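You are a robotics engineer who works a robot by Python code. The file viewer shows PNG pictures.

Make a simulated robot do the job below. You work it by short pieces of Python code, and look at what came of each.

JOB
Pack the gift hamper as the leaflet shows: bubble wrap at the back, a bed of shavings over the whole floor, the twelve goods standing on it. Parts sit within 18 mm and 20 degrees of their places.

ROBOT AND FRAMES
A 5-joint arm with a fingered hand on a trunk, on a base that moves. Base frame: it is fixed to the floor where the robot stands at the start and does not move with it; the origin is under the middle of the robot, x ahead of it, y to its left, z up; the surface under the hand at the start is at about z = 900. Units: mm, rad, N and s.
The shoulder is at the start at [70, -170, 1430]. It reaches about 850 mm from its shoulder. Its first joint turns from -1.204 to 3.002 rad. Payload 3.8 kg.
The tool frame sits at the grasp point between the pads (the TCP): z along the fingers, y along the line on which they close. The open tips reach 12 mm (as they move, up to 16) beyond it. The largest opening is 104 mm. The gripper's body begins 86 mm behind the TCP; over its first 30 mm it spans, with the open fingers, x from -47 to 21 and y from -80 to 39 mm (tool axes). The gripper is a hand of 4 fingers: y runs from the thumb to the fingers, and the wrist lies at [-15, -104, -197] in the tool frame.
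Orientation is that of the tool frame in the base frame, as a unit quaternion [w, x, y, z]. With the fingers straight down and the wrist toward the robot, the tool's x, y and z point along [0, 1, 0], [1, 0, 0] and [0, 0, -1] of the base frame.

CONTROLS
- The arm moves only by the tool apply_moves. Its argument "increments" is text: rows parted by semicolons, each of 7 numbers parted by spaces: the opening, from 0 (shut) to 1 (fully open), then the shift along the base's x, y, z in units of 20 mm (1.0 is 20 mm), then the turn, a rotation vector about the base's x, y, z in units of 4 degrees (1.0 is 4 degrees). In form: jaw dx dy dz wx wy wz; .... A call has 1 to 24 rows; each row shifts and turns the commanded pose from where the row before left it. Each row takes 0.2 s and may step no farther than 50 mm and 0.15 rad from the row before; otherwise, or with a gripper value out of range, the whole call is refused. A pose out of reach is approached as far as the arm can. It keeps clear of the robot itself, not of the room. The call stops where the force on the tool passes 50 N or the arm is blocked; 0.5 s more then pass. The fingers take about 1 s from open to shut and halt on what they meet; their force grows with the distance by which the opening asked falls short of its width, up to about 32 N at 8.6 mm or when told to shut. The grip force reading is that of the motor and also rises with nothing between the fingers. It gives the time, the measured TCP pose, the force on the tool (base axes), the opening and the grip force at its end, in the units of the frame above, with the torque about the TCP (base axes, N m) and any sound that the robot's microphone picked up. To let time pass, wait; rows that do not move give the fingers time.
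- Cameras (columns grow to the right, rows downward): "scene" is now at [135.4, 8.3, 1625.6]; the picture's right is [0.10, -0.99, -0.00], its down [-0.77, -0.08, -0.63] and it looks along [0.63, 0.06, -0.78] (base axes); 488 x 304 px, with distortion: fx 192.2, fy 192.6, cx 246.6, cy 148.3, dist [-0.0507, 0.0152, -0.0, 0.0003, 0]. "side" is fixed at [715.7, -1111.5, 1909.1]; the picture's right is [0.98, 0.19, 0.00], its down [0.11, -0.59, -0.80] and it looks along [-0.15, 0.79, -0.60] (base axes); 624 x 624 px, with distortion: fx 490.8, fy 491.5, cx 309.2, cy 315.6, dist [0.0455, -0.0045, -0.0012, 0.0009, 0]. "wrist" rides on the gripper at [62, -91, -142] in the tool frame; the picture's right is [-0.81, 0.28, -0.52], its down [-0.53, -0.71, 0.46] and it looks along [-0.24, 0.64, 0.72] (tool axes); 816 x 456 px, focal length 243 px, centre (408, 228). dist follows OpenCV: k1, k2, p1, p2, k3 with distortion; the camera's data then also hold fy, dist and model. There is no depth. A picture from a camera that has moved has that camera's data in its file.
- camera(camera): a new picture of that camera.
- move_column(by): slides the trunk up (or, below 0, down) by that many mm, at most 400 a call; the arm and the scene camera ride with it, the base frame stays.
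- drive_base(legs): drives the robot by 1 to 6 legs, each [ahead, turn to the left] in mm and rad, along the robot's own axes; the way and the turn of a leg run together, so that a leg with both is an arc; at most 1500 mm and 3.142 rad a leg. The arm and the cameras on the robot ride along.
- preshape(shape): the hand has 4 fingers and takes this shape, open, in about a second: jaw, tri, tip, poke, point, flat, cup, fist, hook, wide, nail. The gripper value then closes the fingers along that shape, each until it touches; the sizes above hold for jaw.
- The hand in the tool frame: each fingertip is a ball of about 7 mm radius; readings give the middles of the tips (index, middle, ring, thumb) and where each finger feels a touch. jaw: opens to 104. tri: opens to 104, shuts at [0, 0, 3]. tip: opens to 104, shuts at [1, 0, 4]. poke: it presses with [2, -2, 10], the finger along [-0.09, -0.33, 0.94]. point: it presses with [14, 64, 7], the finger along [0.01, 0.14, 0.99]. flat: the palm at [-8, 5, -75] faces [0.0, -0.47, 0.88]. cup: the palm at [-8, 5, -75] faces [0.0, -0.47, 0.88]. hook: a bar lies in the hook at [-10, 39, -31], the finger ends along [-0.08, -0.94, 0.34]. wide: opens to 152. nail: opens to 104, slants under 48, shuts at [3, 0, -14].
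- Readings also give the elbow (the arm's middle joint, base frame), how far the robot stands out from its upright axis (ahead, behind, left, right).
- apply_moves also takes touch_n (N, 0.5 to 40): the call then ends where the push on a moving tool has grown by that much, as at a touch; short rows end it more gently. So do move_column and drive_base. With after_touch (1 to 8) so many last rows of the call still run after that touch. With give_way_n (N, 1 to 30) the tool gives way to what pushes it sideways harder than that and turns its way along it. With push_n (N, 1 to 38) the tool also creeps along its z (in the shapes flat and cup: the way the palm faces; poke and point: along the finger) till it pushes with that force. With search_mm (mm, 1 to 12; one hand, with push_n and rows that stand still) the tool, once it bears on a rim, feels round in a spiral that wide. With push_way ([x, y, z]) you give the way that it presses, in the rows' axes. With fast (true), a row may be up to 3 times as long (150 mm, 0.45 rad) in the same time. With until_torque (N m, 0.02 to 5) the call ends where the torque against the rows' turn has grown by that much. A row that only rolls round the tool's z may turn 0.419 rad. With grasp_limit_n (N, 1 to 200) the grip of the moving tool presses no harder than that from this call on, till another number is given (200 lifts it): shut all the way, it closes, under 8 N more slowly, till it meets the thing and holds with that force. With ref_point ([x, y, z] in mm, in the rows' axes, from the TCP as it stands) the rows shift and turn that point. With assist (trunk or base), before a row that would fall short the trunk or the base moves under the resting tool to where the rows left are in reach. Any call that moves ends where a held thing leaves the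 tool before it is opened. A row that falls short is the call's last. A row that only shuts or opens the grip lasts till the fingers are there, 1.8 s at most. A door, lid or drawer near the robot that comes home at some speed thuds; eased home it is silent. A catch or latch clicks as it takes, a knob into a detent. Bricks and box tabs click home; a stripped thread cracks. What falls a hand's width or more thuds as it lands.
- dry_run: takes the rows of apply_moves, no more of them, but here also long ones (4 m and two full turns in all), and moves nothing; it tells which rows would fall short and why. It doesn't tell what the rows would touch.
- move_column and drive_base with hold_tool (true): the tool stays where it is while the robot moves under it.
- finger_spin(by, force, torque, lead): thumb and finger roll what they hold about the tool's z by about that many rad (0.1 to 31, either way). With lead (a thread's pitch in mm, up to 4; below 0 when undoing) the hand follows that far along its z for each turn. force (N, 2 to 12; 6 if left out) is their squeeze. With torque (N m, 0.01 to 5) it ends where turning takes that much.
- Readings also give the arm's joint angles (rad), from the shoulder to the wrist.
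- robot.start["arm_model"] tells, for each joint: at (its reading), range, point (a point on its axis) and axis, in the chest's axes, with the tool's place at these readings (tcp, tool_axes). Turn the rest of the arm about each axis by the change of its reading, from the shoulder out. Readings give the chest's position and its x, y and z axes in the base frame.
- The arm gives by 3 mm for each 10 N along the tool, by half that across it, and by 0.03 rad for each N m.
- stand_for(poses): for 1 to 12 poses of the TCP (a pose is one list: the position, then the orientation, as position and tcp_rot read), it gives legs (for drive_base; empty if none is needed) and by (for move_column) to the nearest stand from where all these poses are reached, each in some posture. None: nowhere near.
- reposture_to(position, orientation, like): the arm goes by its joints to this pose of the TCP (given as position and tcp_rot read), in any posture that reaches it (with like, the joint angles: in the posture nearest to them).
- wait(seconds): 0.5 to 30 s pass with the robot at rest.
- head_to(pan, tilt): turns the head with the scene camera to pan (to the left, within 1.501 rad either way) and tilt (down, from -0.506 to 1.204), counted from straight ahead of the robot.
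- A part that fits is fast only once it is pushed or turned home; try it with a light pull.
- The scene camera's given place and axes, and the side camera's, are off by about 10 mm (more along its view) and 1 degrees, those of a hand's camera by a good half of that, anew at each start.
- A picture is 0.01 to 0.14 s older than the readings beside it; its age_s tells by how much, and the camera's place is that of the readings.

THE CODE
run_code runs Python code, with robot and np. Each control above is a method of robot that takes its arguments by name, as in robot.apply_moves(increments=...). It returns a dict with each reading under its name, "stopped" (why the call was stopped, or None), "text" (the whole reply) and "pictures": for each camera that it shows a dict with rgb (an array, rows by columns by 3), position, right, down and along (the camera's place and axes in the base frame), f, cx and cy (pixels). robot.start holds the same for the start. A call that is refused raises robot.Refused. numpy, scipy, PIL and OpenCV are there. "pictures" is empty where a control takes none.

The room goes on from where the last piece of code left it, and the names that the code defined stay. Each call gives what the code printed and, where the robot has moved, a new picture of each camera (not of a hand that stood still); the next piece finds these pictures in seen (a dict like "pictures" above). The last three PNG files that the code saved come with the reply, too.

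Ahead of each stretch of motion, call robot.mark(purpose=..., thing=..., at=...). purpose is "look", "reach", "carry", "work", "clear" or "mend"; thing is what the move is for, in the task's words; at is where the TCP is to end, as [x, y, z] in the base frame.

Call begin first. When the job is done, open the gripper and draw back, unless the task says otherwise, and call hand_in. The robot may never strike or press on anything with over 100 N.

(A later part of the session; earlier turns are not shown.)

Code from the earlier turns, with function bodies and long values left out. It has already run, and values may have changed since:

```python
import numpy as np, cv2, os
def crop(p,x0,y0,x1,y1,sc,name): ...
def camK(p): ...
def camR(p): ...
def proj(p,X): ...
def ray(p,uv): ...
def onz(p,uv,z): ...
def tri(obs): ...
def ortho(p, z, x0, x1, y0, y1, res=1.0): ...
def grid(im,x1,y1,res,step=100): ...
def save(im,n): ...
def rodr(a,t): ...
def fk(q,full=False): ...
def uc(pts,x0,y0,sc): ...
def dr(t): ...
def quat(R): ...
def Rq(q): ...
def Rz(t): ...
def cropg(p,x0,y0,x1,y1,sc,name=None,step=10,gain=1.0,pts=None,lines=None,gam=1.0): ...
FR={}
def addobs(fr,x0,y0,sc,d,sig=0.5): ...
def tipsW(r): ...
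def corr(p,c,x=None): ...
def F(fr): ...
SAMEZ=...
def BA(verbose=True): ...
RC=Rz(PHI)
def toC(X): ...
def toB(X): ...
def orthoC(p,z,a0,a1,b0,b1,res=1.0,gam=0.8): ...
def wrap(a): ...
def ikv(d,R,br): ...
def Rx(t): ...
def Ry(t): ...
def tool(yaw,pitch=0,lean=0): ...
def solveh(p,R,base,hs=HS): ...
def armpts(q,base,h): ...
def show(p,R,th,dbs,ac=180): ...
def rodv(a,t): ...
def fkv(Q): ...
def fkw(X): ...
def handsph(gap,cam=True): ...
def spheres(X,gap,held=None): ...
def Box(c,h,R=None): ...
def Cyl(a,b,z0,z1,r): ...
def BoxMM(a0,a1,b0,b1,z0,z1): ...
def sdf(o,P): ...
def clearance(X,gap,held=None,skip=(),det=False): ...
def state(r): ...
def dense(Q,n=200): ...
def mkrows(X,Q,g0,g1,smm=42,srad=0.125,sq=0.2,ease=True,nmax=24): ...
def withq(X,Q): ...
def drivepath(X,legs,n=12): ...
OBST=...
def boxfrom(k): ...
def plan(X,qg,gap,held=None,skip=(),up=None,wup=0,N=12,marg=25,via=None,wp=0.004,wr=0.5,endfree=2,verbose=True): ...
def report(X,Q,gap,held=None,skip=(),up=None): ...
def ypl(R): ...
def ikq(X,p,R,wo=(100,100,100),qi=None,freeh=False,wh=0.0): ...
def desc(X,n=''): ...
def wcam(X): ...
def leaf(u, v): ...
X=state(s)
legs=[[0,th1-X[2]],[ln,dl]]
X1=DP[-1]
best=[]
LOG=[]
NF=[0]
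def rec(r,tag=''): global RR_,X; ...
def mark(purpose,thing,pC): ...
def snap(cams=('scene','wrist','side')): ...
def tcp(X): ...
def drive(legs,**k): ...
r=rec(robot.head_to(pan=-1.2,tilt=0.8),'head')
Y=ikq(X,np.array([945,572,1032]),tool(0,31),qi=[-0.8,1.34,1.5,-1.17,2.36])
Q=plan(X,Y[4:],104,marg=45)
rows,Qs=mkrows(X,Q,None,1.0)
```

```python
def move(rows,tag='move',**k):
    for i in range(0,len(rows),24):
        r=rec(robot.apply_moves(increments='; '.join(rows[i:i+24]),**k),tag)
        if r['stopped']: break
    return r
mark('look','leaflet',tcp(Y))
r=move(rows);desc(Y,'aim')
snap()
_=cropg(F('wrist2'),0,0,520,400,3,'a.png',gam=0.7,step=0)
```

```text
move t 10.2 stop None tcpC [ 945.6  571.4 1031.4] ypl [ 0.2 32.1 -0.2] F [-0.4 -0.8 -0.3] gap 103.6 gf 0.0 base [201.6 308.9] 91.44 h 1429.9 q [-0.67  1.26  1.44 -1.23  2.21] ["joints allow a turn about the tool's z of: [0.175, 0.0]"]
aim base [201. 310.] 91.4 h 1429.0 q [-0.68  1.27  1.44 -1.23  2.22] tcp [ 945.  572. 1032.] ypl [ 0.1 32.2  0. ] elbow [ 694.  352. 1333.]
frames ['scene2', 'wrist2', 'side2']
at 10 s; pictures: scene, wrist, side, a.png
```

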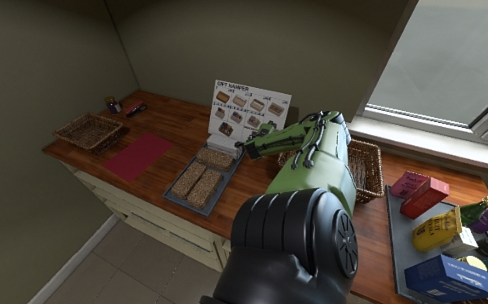

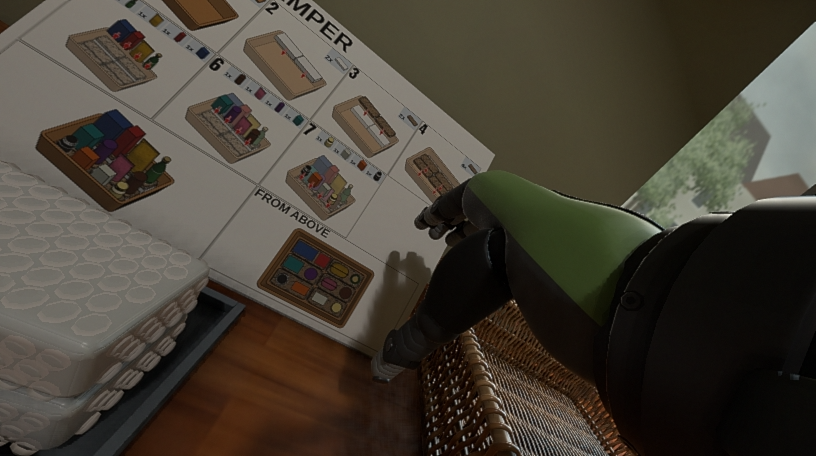

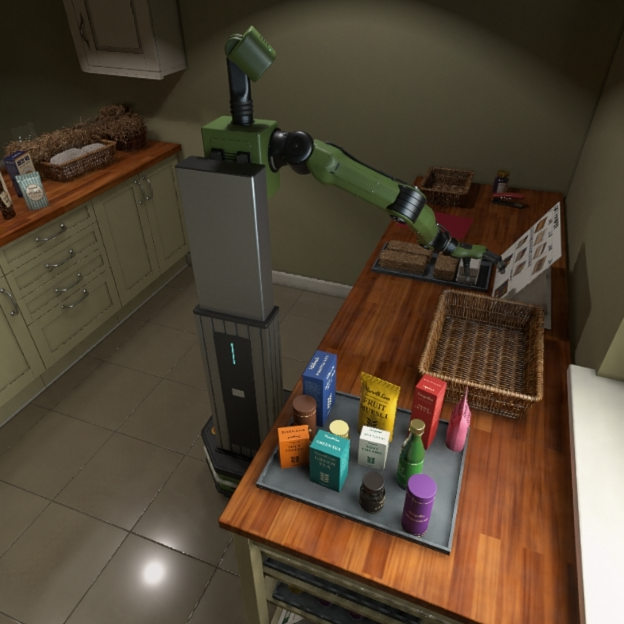

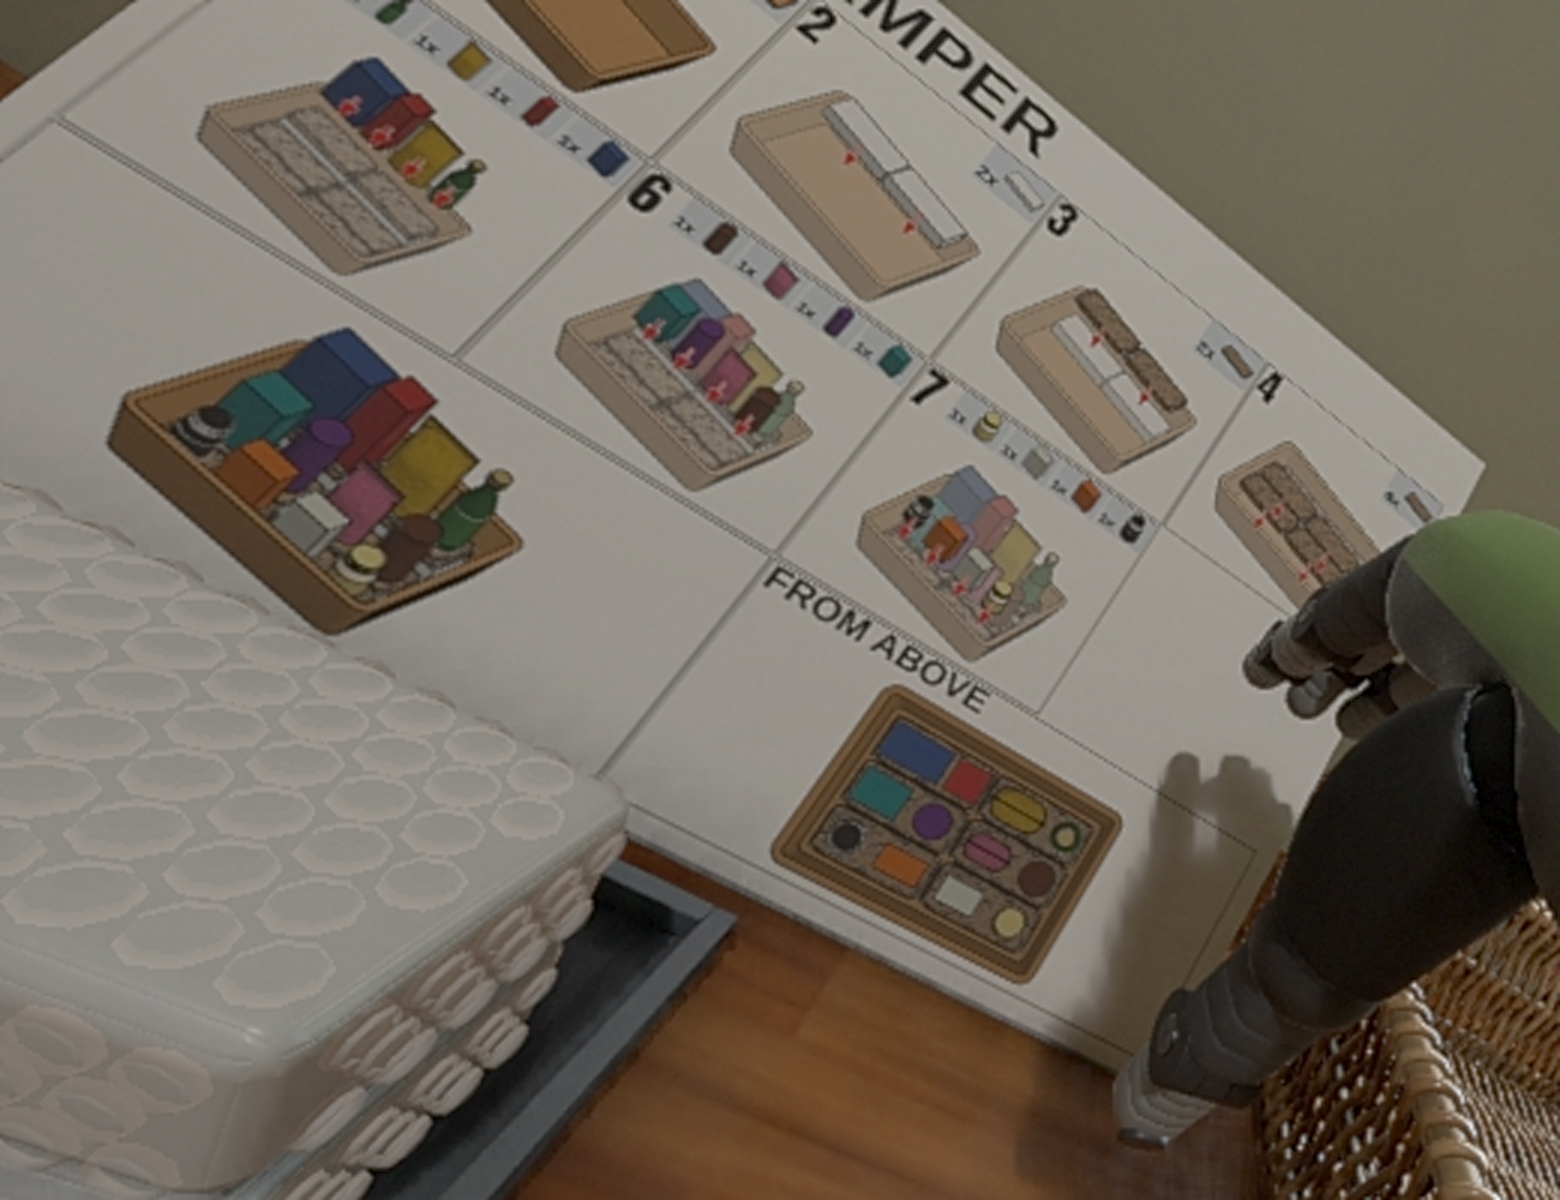

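```python
def avg(c,n=6):
    ps=[robot.camera(camera=c)['pictures'][c] for _ in range(n)]
    q=dict(ps[0]);q['rgb']=np.mean([p['rgb'].astype(float) for p in ps],0).round().astype(np.uint8);return q
FR['wrist2']=('wrist',avg('wrist',8));FR['scene2']=('scene',avg('scene',4));FR['side2']=('side',avg('side',4))
def planeview(p,O,U,V,u0,u1,v0,v1,res,gain=1.6,gam=0.9):
    us=np.arange(u0,u1,res);vs=np.arange(v0,v1,res);UU,VV=np.meshgrid(us,vs)
    W=toB(O+UU.reshape(-1,1)*U+VV.reshape(-1,1)*V)
    uv=proj(p,W).reshape(UU.shape+(2,)).astype(np.float32)
    im=cv2.remap(p['rgb'],uv[...,0],uv[...,1],cv2.INTER_LANCZOS4)
    return (np.clip(im*gain/255,0,1)**gam*255).astype(np.uint8)
LO=leaf(0,0);LU=leaf(1,0)-LO;LV=leaf(0,1)-LO
save(planeview(F('wrist2'),LO,LU,LV,-10,430,-10,315,0.3),'a.png')
save(planeview(F('wrist2'),LO,LU,LV,240,370,195,305,0.1,gain=2.0),'b.png')
```

```text
at 10 s; pictures: a.png, b.png
```

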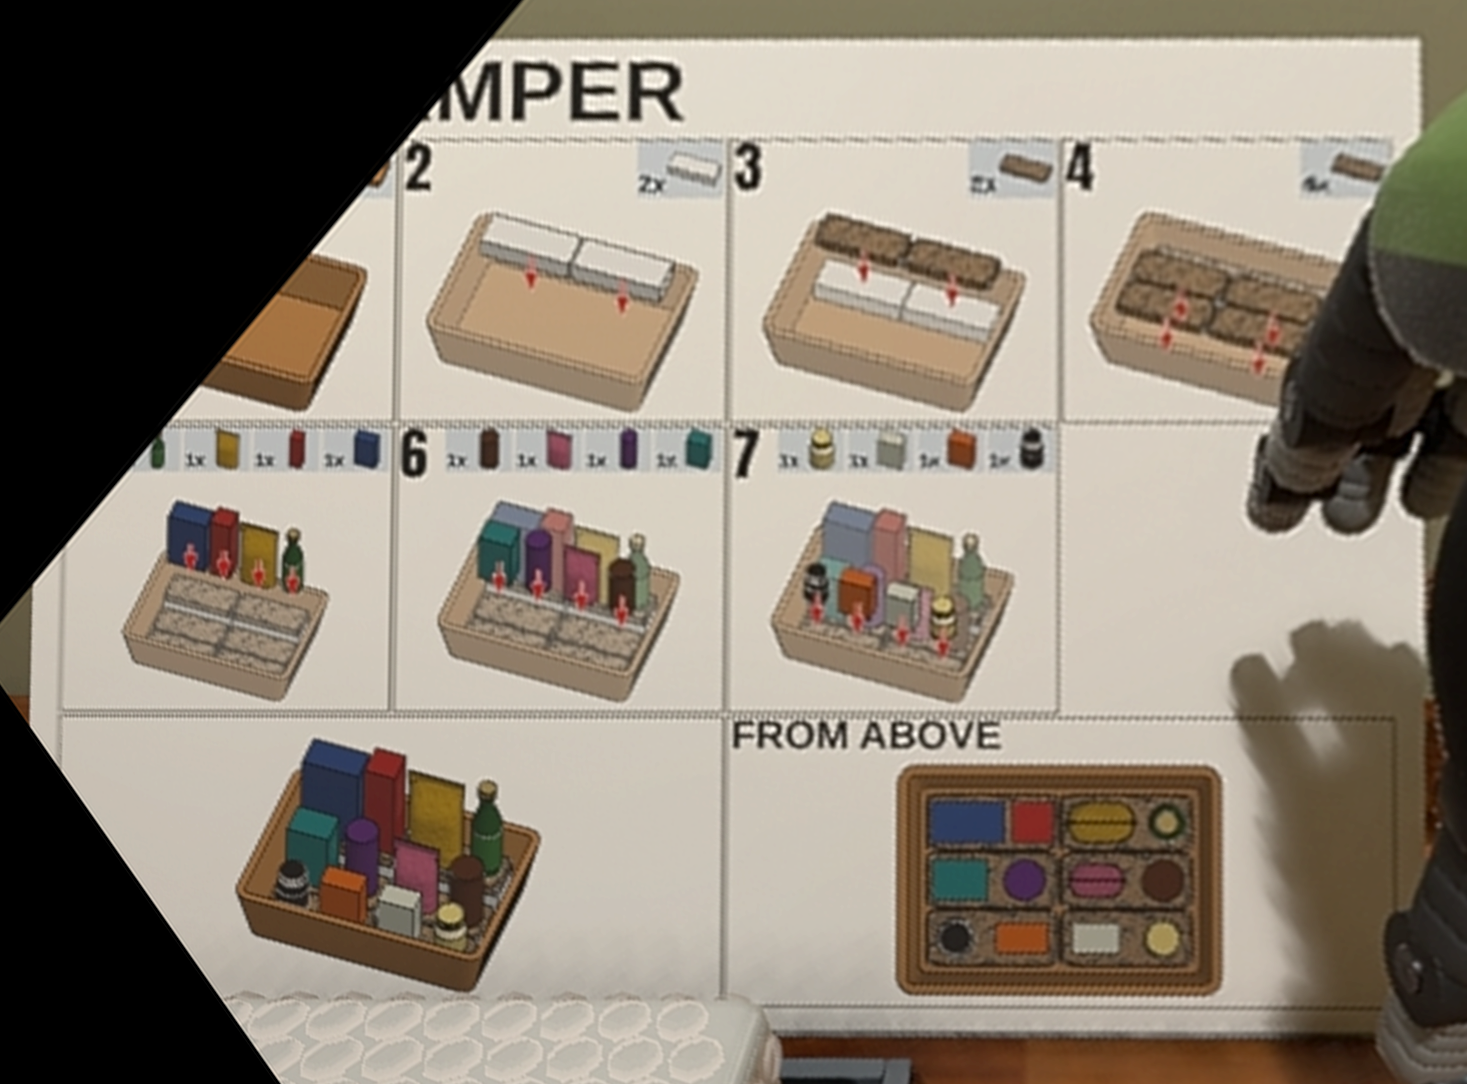

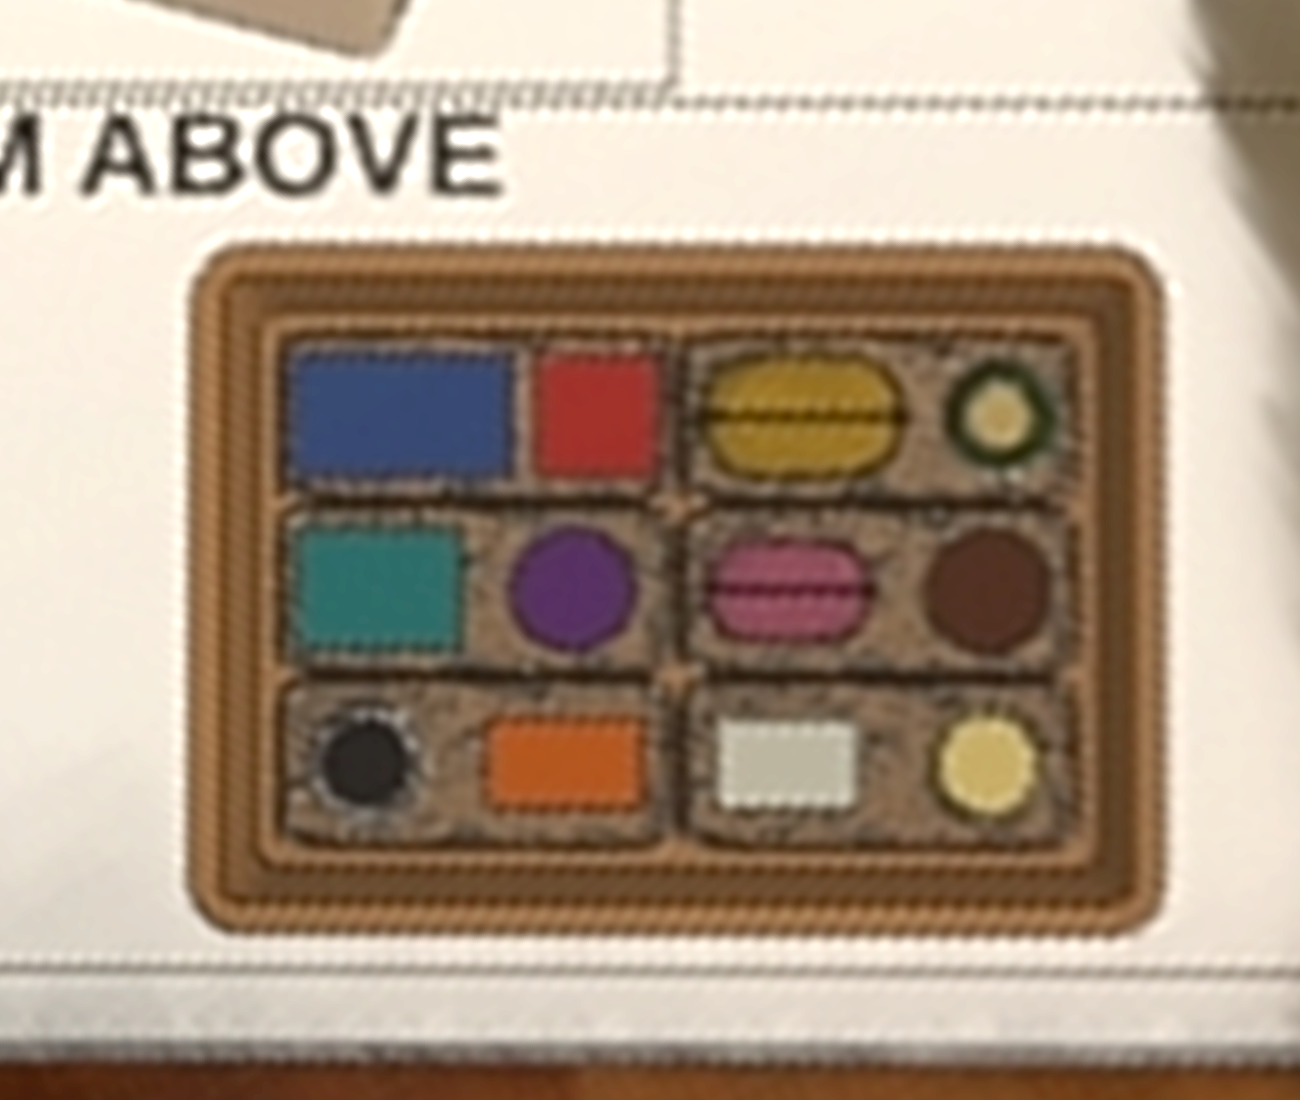

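```python
SCL=0.436
PX=dict(oats=(402,415),red=(596,415),muesli=(803,416),bottle=(999,416),tea=(379,589),purple=(573,590),pink=(790,590),brown=(987,591),dark=(367,763),toffee=(564,763),mint=(787,764),honey=(988,765))
GOAL={k:np.array([(590-v[1])*SCL,(677-v[0])*SCL]) for k,v in PX.items()}
_=cropg(F('scene2'),150,70,310,230,8,'a.png',gam=0.7)
_=cropg(F('wrist2'),0,140,300,456,4,'b.png',gam=0.7,gain=1.4)
_=cropg(F('scene1'),290,100,488,304,6,'c.png',gam=0.7)
```

```text
at 10 s; pictures: a.png, b.png, c.png
```

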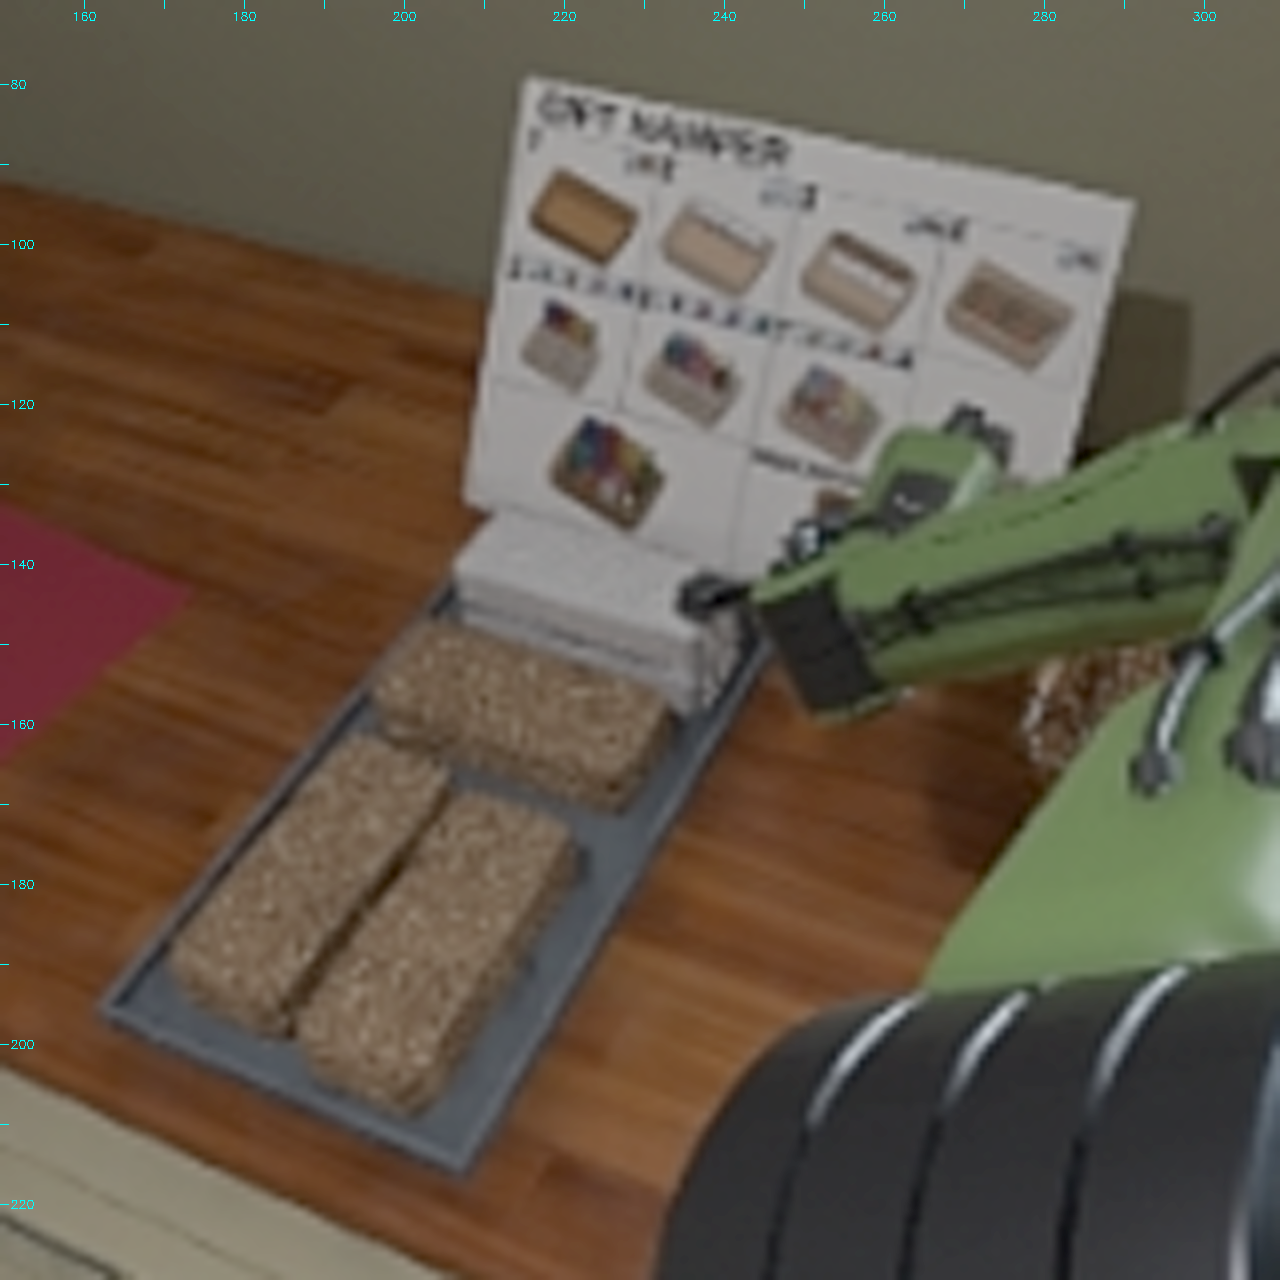

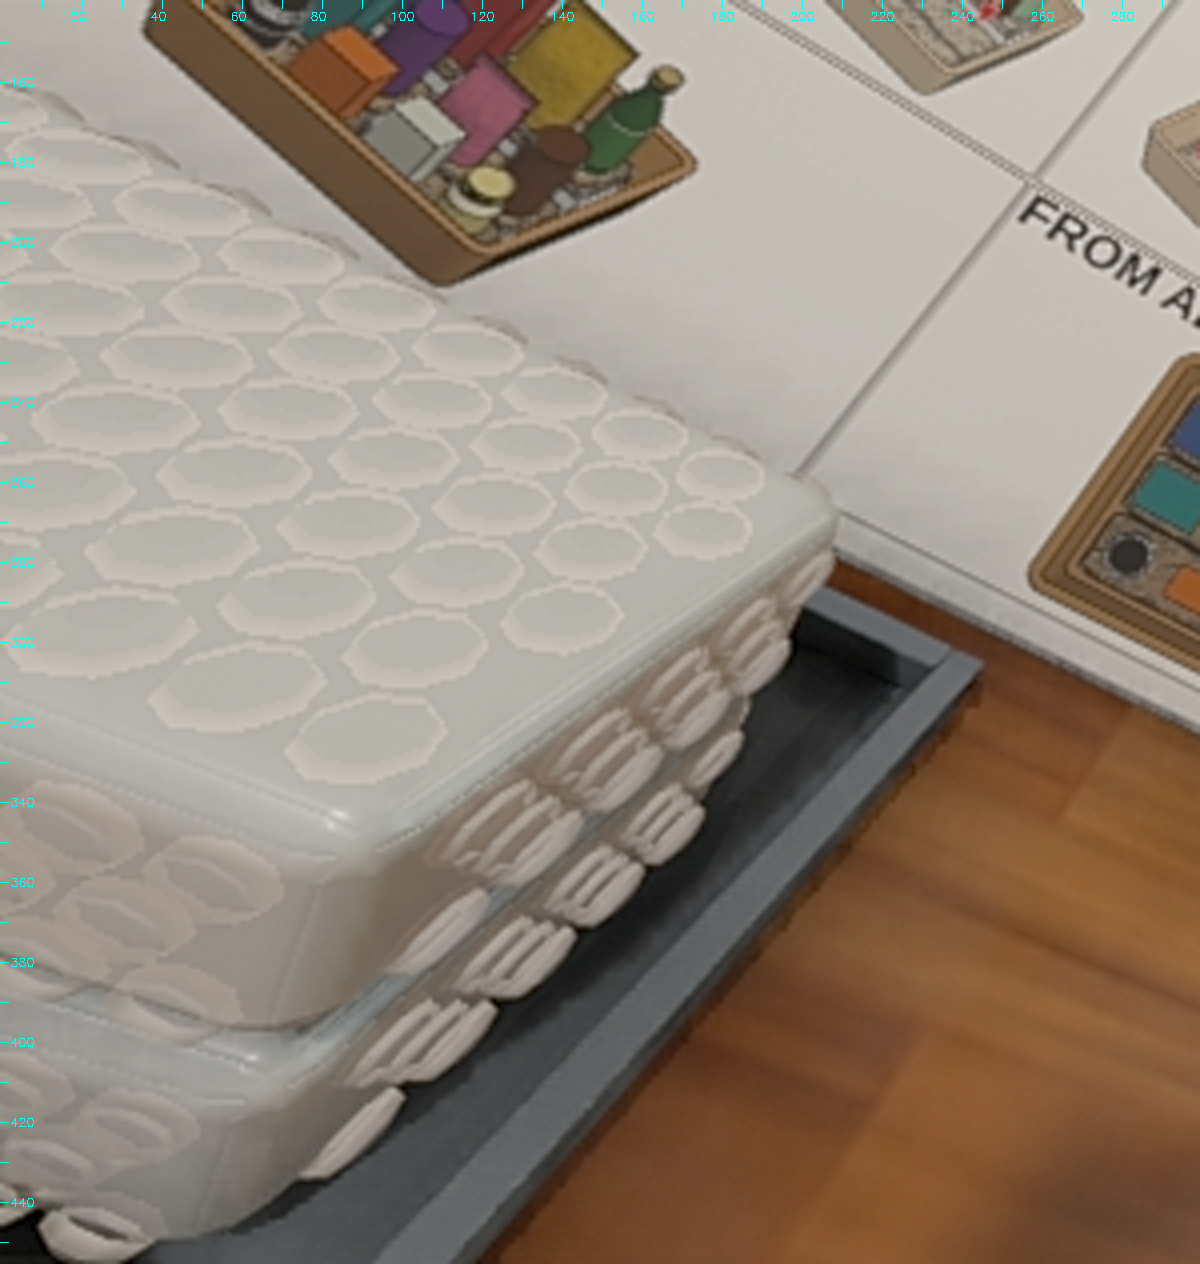

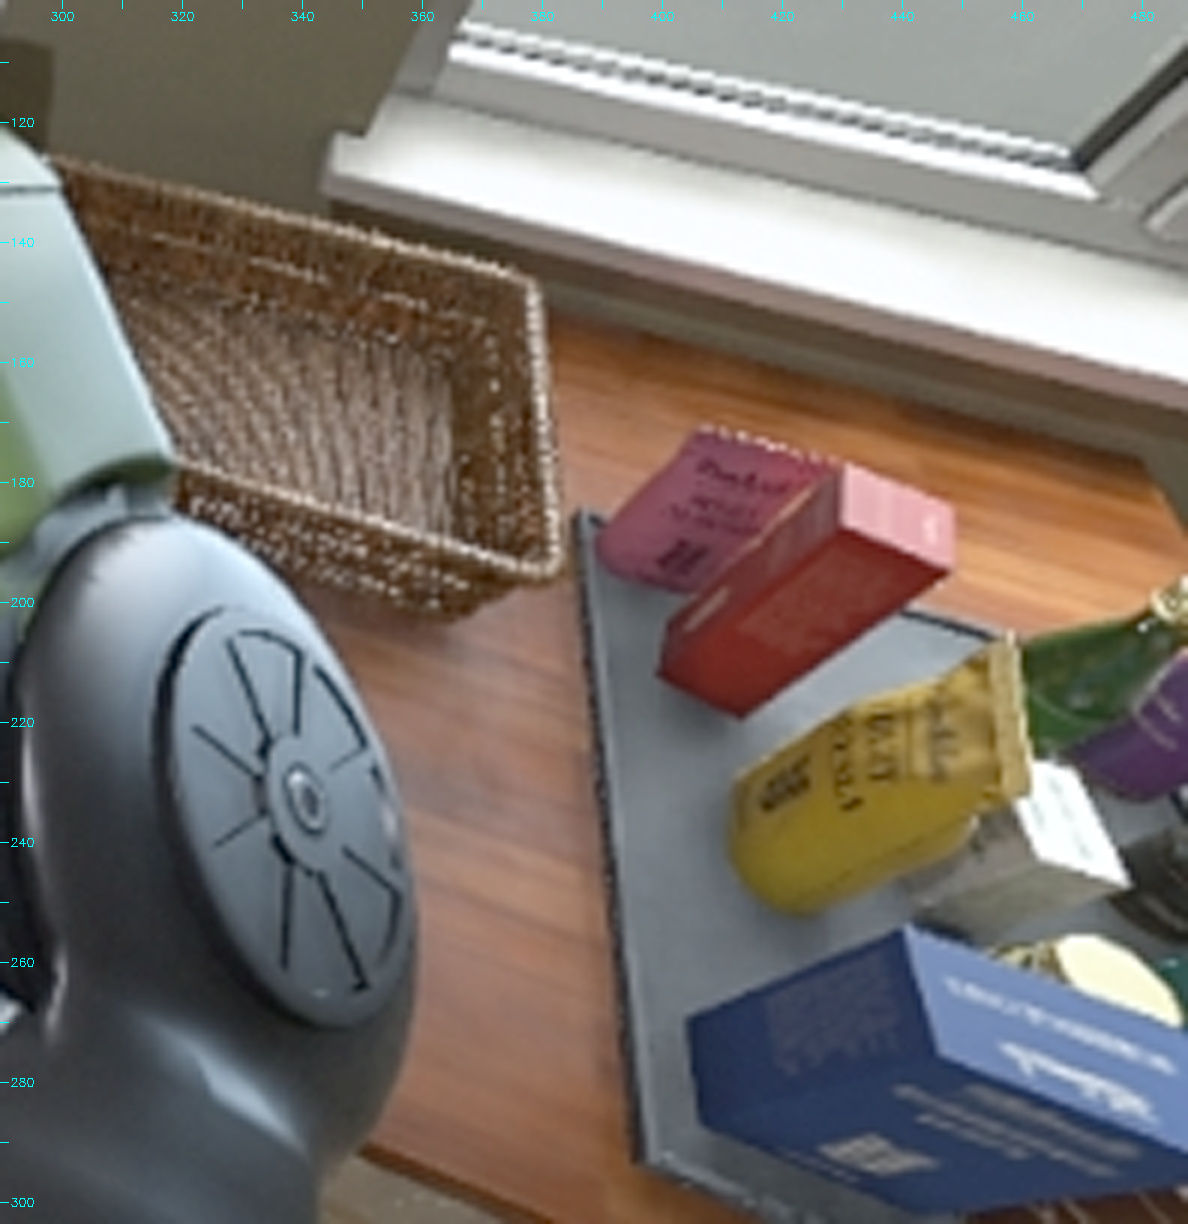

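```python
addobs('scene2',150,70,8,dict(lTL=(526,76),lTR=(1135,203),lBL=(465,499),sNL=(102,1010),sNR=(465,1172),pFR=(196,594)))
addobs('wrist2',0,140,4,dict(sFR=(985,663)))
addobs('wrist2',0,0,3,dict(lTR=(1486,464)))
addobs('wrist1',200,300,4,dict(sNL=(395,86),sFL=(1256,540),lBL=(1268,450)))
addobs('wrist1',0,0,1,dict(pNR=(358,227.5)),1.0)
addobs('side0',365,195,6,dict(sNL=(125,282),sFL=(767,386)),0.7)
addobs('scene1',290,100,6,dict(rFL=(845,461),rFR=(954,503),rNR=(951,571),rNL=(840,526),oFL=(908,925),oNL=(940,1072),trNL=(637,1160),uN=(1030,793),uF=(1012,634),mNR=(1131,886)))
SAMEZ.append(['sNL','sNR','sFR','sFL','trNL'])
PT=BA()
for k in ['sNL','sNR','sFL','sFR','lTL','lTR','lBL','cNR','pNR','trNL','oNL','tbNR']: print(k,toC(PT[k]).round(1))
def wire(o):
    if o['k']=='b':
        V=np.array([[x,y,z] for z in (-1,1) for x,y in ((-1,-1),(1,-1),(1,1),(-1,1))])*o['h']@o['R'].T+o['c']
        return [V[[0,1,2,3,0]],V[[4,5,6,7,4]]]+[V[[i,i+4]] for i in range(4)]
    t=np.linspace(0,2*np.pi,40)
    return [o['c']+np.c_[o['h'][0]*np.cos(t),o['h'][0]*np.sin(t),0*t+z*o['h'][2]]@o['R'].T for z in (-1,1)]
def wl(p,objs,col=(0,255,0)):
    L=[]
    for o in objs:
        for w in (wire(o) if isinstance(o,dict) else [o]):
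            w=np.vstack([np.linspace(w[i],w[i+1],6) for i in range(len(w)-1)]);W=toB(w)
            d=(W-p['position']);ok=(d@p['along'])>0.3*np.linalg.norm(d,axis=1)
            if ok.sum()>1: L.append((proj(p,W[ok]),col))
    return L
def view(fr,cC,rad,objs=(),out=700,gam=0.7,gain=1.0,pts=None):
    p=F(fr);c=toB(cC);uv=proj(p,c)[0];dist=(c-p['position'])@p['along'];rp=int(max(20,rad*p['f']/dist))
    H,W=p['rgb'].shape[:2];x0=max(0,int(uv[0]-rp));y0=max(0,int(uv[1]-rp));x1=min(W,int(uv[0]+rp));y1=min(H,int(uv[1]+rp))
    sc=max(1,int(out/max(x1-x0,y1-y0)));print(fr,'crop',x0,y0,sc)
    im=cropg(p,x0,y0,x1,y1,sc,gam=gam,gain=gain,lines=wl(p,objs),step=10 if sc>3 else 20,pts=None if pts is None else proj(p,toB(pts)))
    o=np.zeros((out,out,3),np.uint8);im=im[:out,:out];o[:im.shape[0],:im.shape[1]]=im;return o
def views(frs,cC,rad,objs=(),name='a.png',**k):
    ims=[view(f,cC,rad,objs,**k) for f in frs]
    while len(ims)%2: ims.append(0*ims[0])
    save(np.vstack([np.hstack(ims[i:i+2]) for i in range(0,len(ims),2)]),name)
for n,obs in dict(NR=[('wrist2',uc([(338,848)],0,140,4)[0]),('side0',uc([(568,428)],365,195,6)[0]),('scene2',uc([(692,640)],150,70,8)[0])],
  FR=[('wrist2',uc([(840,495)],0,140,4)[0]),('side0',uc([(692,442)],365,195,6)[0])],
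  NL=[('side0',uc([(603,298)],365,195,6)[0]),('scene2',uc([(452,562)],150,70,8)[0])]).items():
    Xp,e=tri([(F(f),u) for f,u in obs]);print(n,toC(Xp),e)
BW=Box([890,765,960],[34,85,18])
views(['wrist2','side2','scene2','scene0'],[880,765,950],140,[BW])
```

```text
scene [-0.101 -0.209 -0.429] [ -0.644 -10.03   -5.709] +- [0.2   0.164 0.114] [2.599 3.331 1.711]
side [-0.195 -0.232 -0.764] [ 0.285 -2.725 15.779] +- [0.123 0.116 0.15 ] [2.697 2.758 2.888]
wrist [0.312 0.177 0.085] [ 0.904 -5.751 -3.752] +- [0.2   0.211 0.114] [1.505 1.383 1.354]
[('scene0', 'tFR', array([0.5, 1.6])), ('scene1', 'oNL', array([ 0.1, -2.2]))] 39.47607614271979
sNL [543.  900.3 914.4]
sNR [540.3 668.3 914.5]
sFL [971.5 895.9 914.4]
sFR [970.2 662.4 914.5]
lTL [1144.6  932.2 1164.4]
lTR [1139.7  509.9 1164.6]
lBL [992.4 935.4 903. ]
cNR [ 495.3 -459.1  897.7]
pNR [ 545.6 1101.6  897.7]
trNL [538.1  -5.3 914.4]
oNL [ 569.1  -40.3 1076.5]
tbNR [ 647.1 -299.4  906.5]
NR [860.89  686.492 978.713] [array([-6.2,  3.7]), array([ 0.5, -0.3]), array([0.2, 0.1])]
FR [929.473 687.624 979.187] [array([ 0.7, -2.9]), array([-0.4,  0.4])]
NL [861.486 853.582 982.354] [array([ 0.3, -0.3]), array([0.1, 0.3])]
wrist2 crop 0 0 1
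side2 crop 430 227 9
scene2 crop 197 119 12
scene0 crop 137 77 14
at 10 s; pictures: a.png
```

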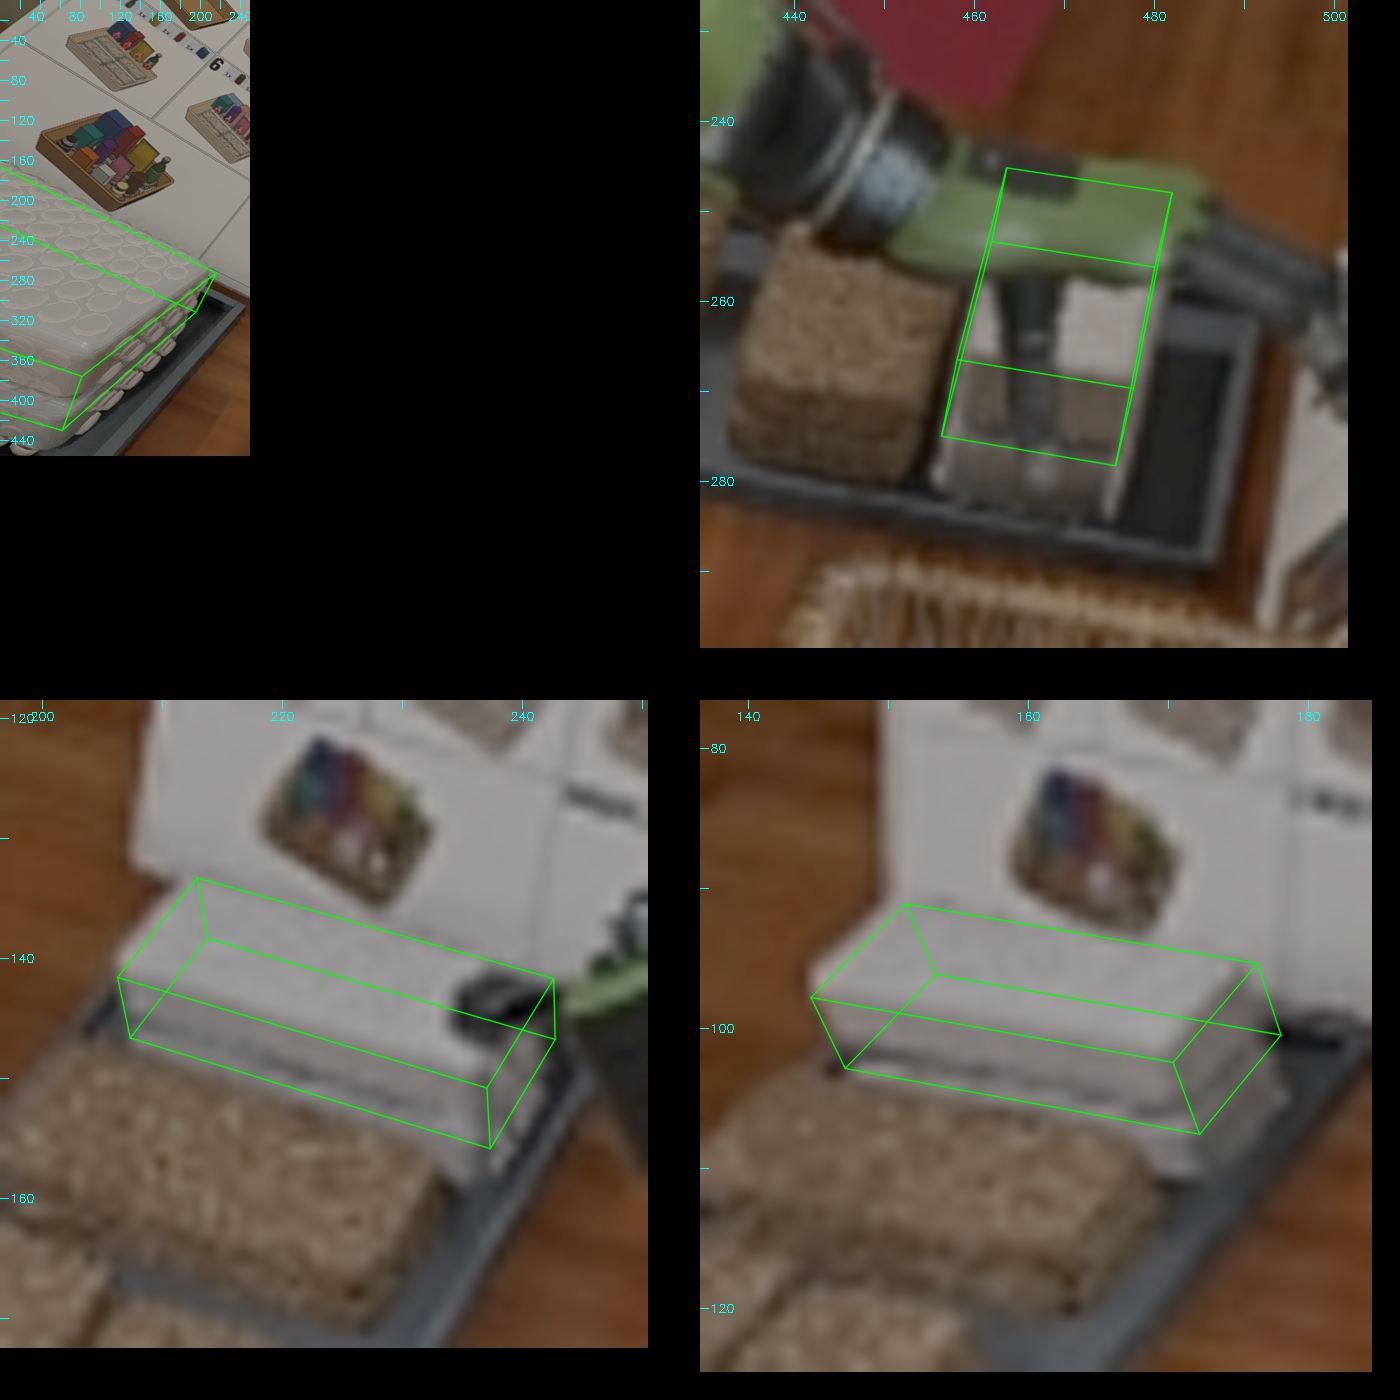

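```python
def rect(c,ha,hb,z,ang=0):
    return np.array([[x*ha,y*hb,0] for x,y in ((-1,-1),(1,-1),(1,1),(-1,1),(-1,-1))])@Rz(ang).T+[c[0],c[1],z]
BC=np.array([976,262.]);BA_=np.radians(-0.4)
ob=[rect(BC,145,207,1002,BA_),rect(BC,120,181,906,BA_)]
save(view('side0',[976,262,960],290,ob,out=1200),'a.png')
views(['scene0','scene1','wrist0'],[976,262,960],270,ob,name='b.png')
_=cropg(F('wrist2'),400,280,640,456,5,'c.png',gam=0.6,lines=wl(F('wrist2'),ob))
```

```text
side0 crop 383 249 6
scene0 crop 200 56 7
scene1 crop 271 103 6
wrist0 crop 80 0 2
at 10 s; pictures: a.png, b.png, c.png
```

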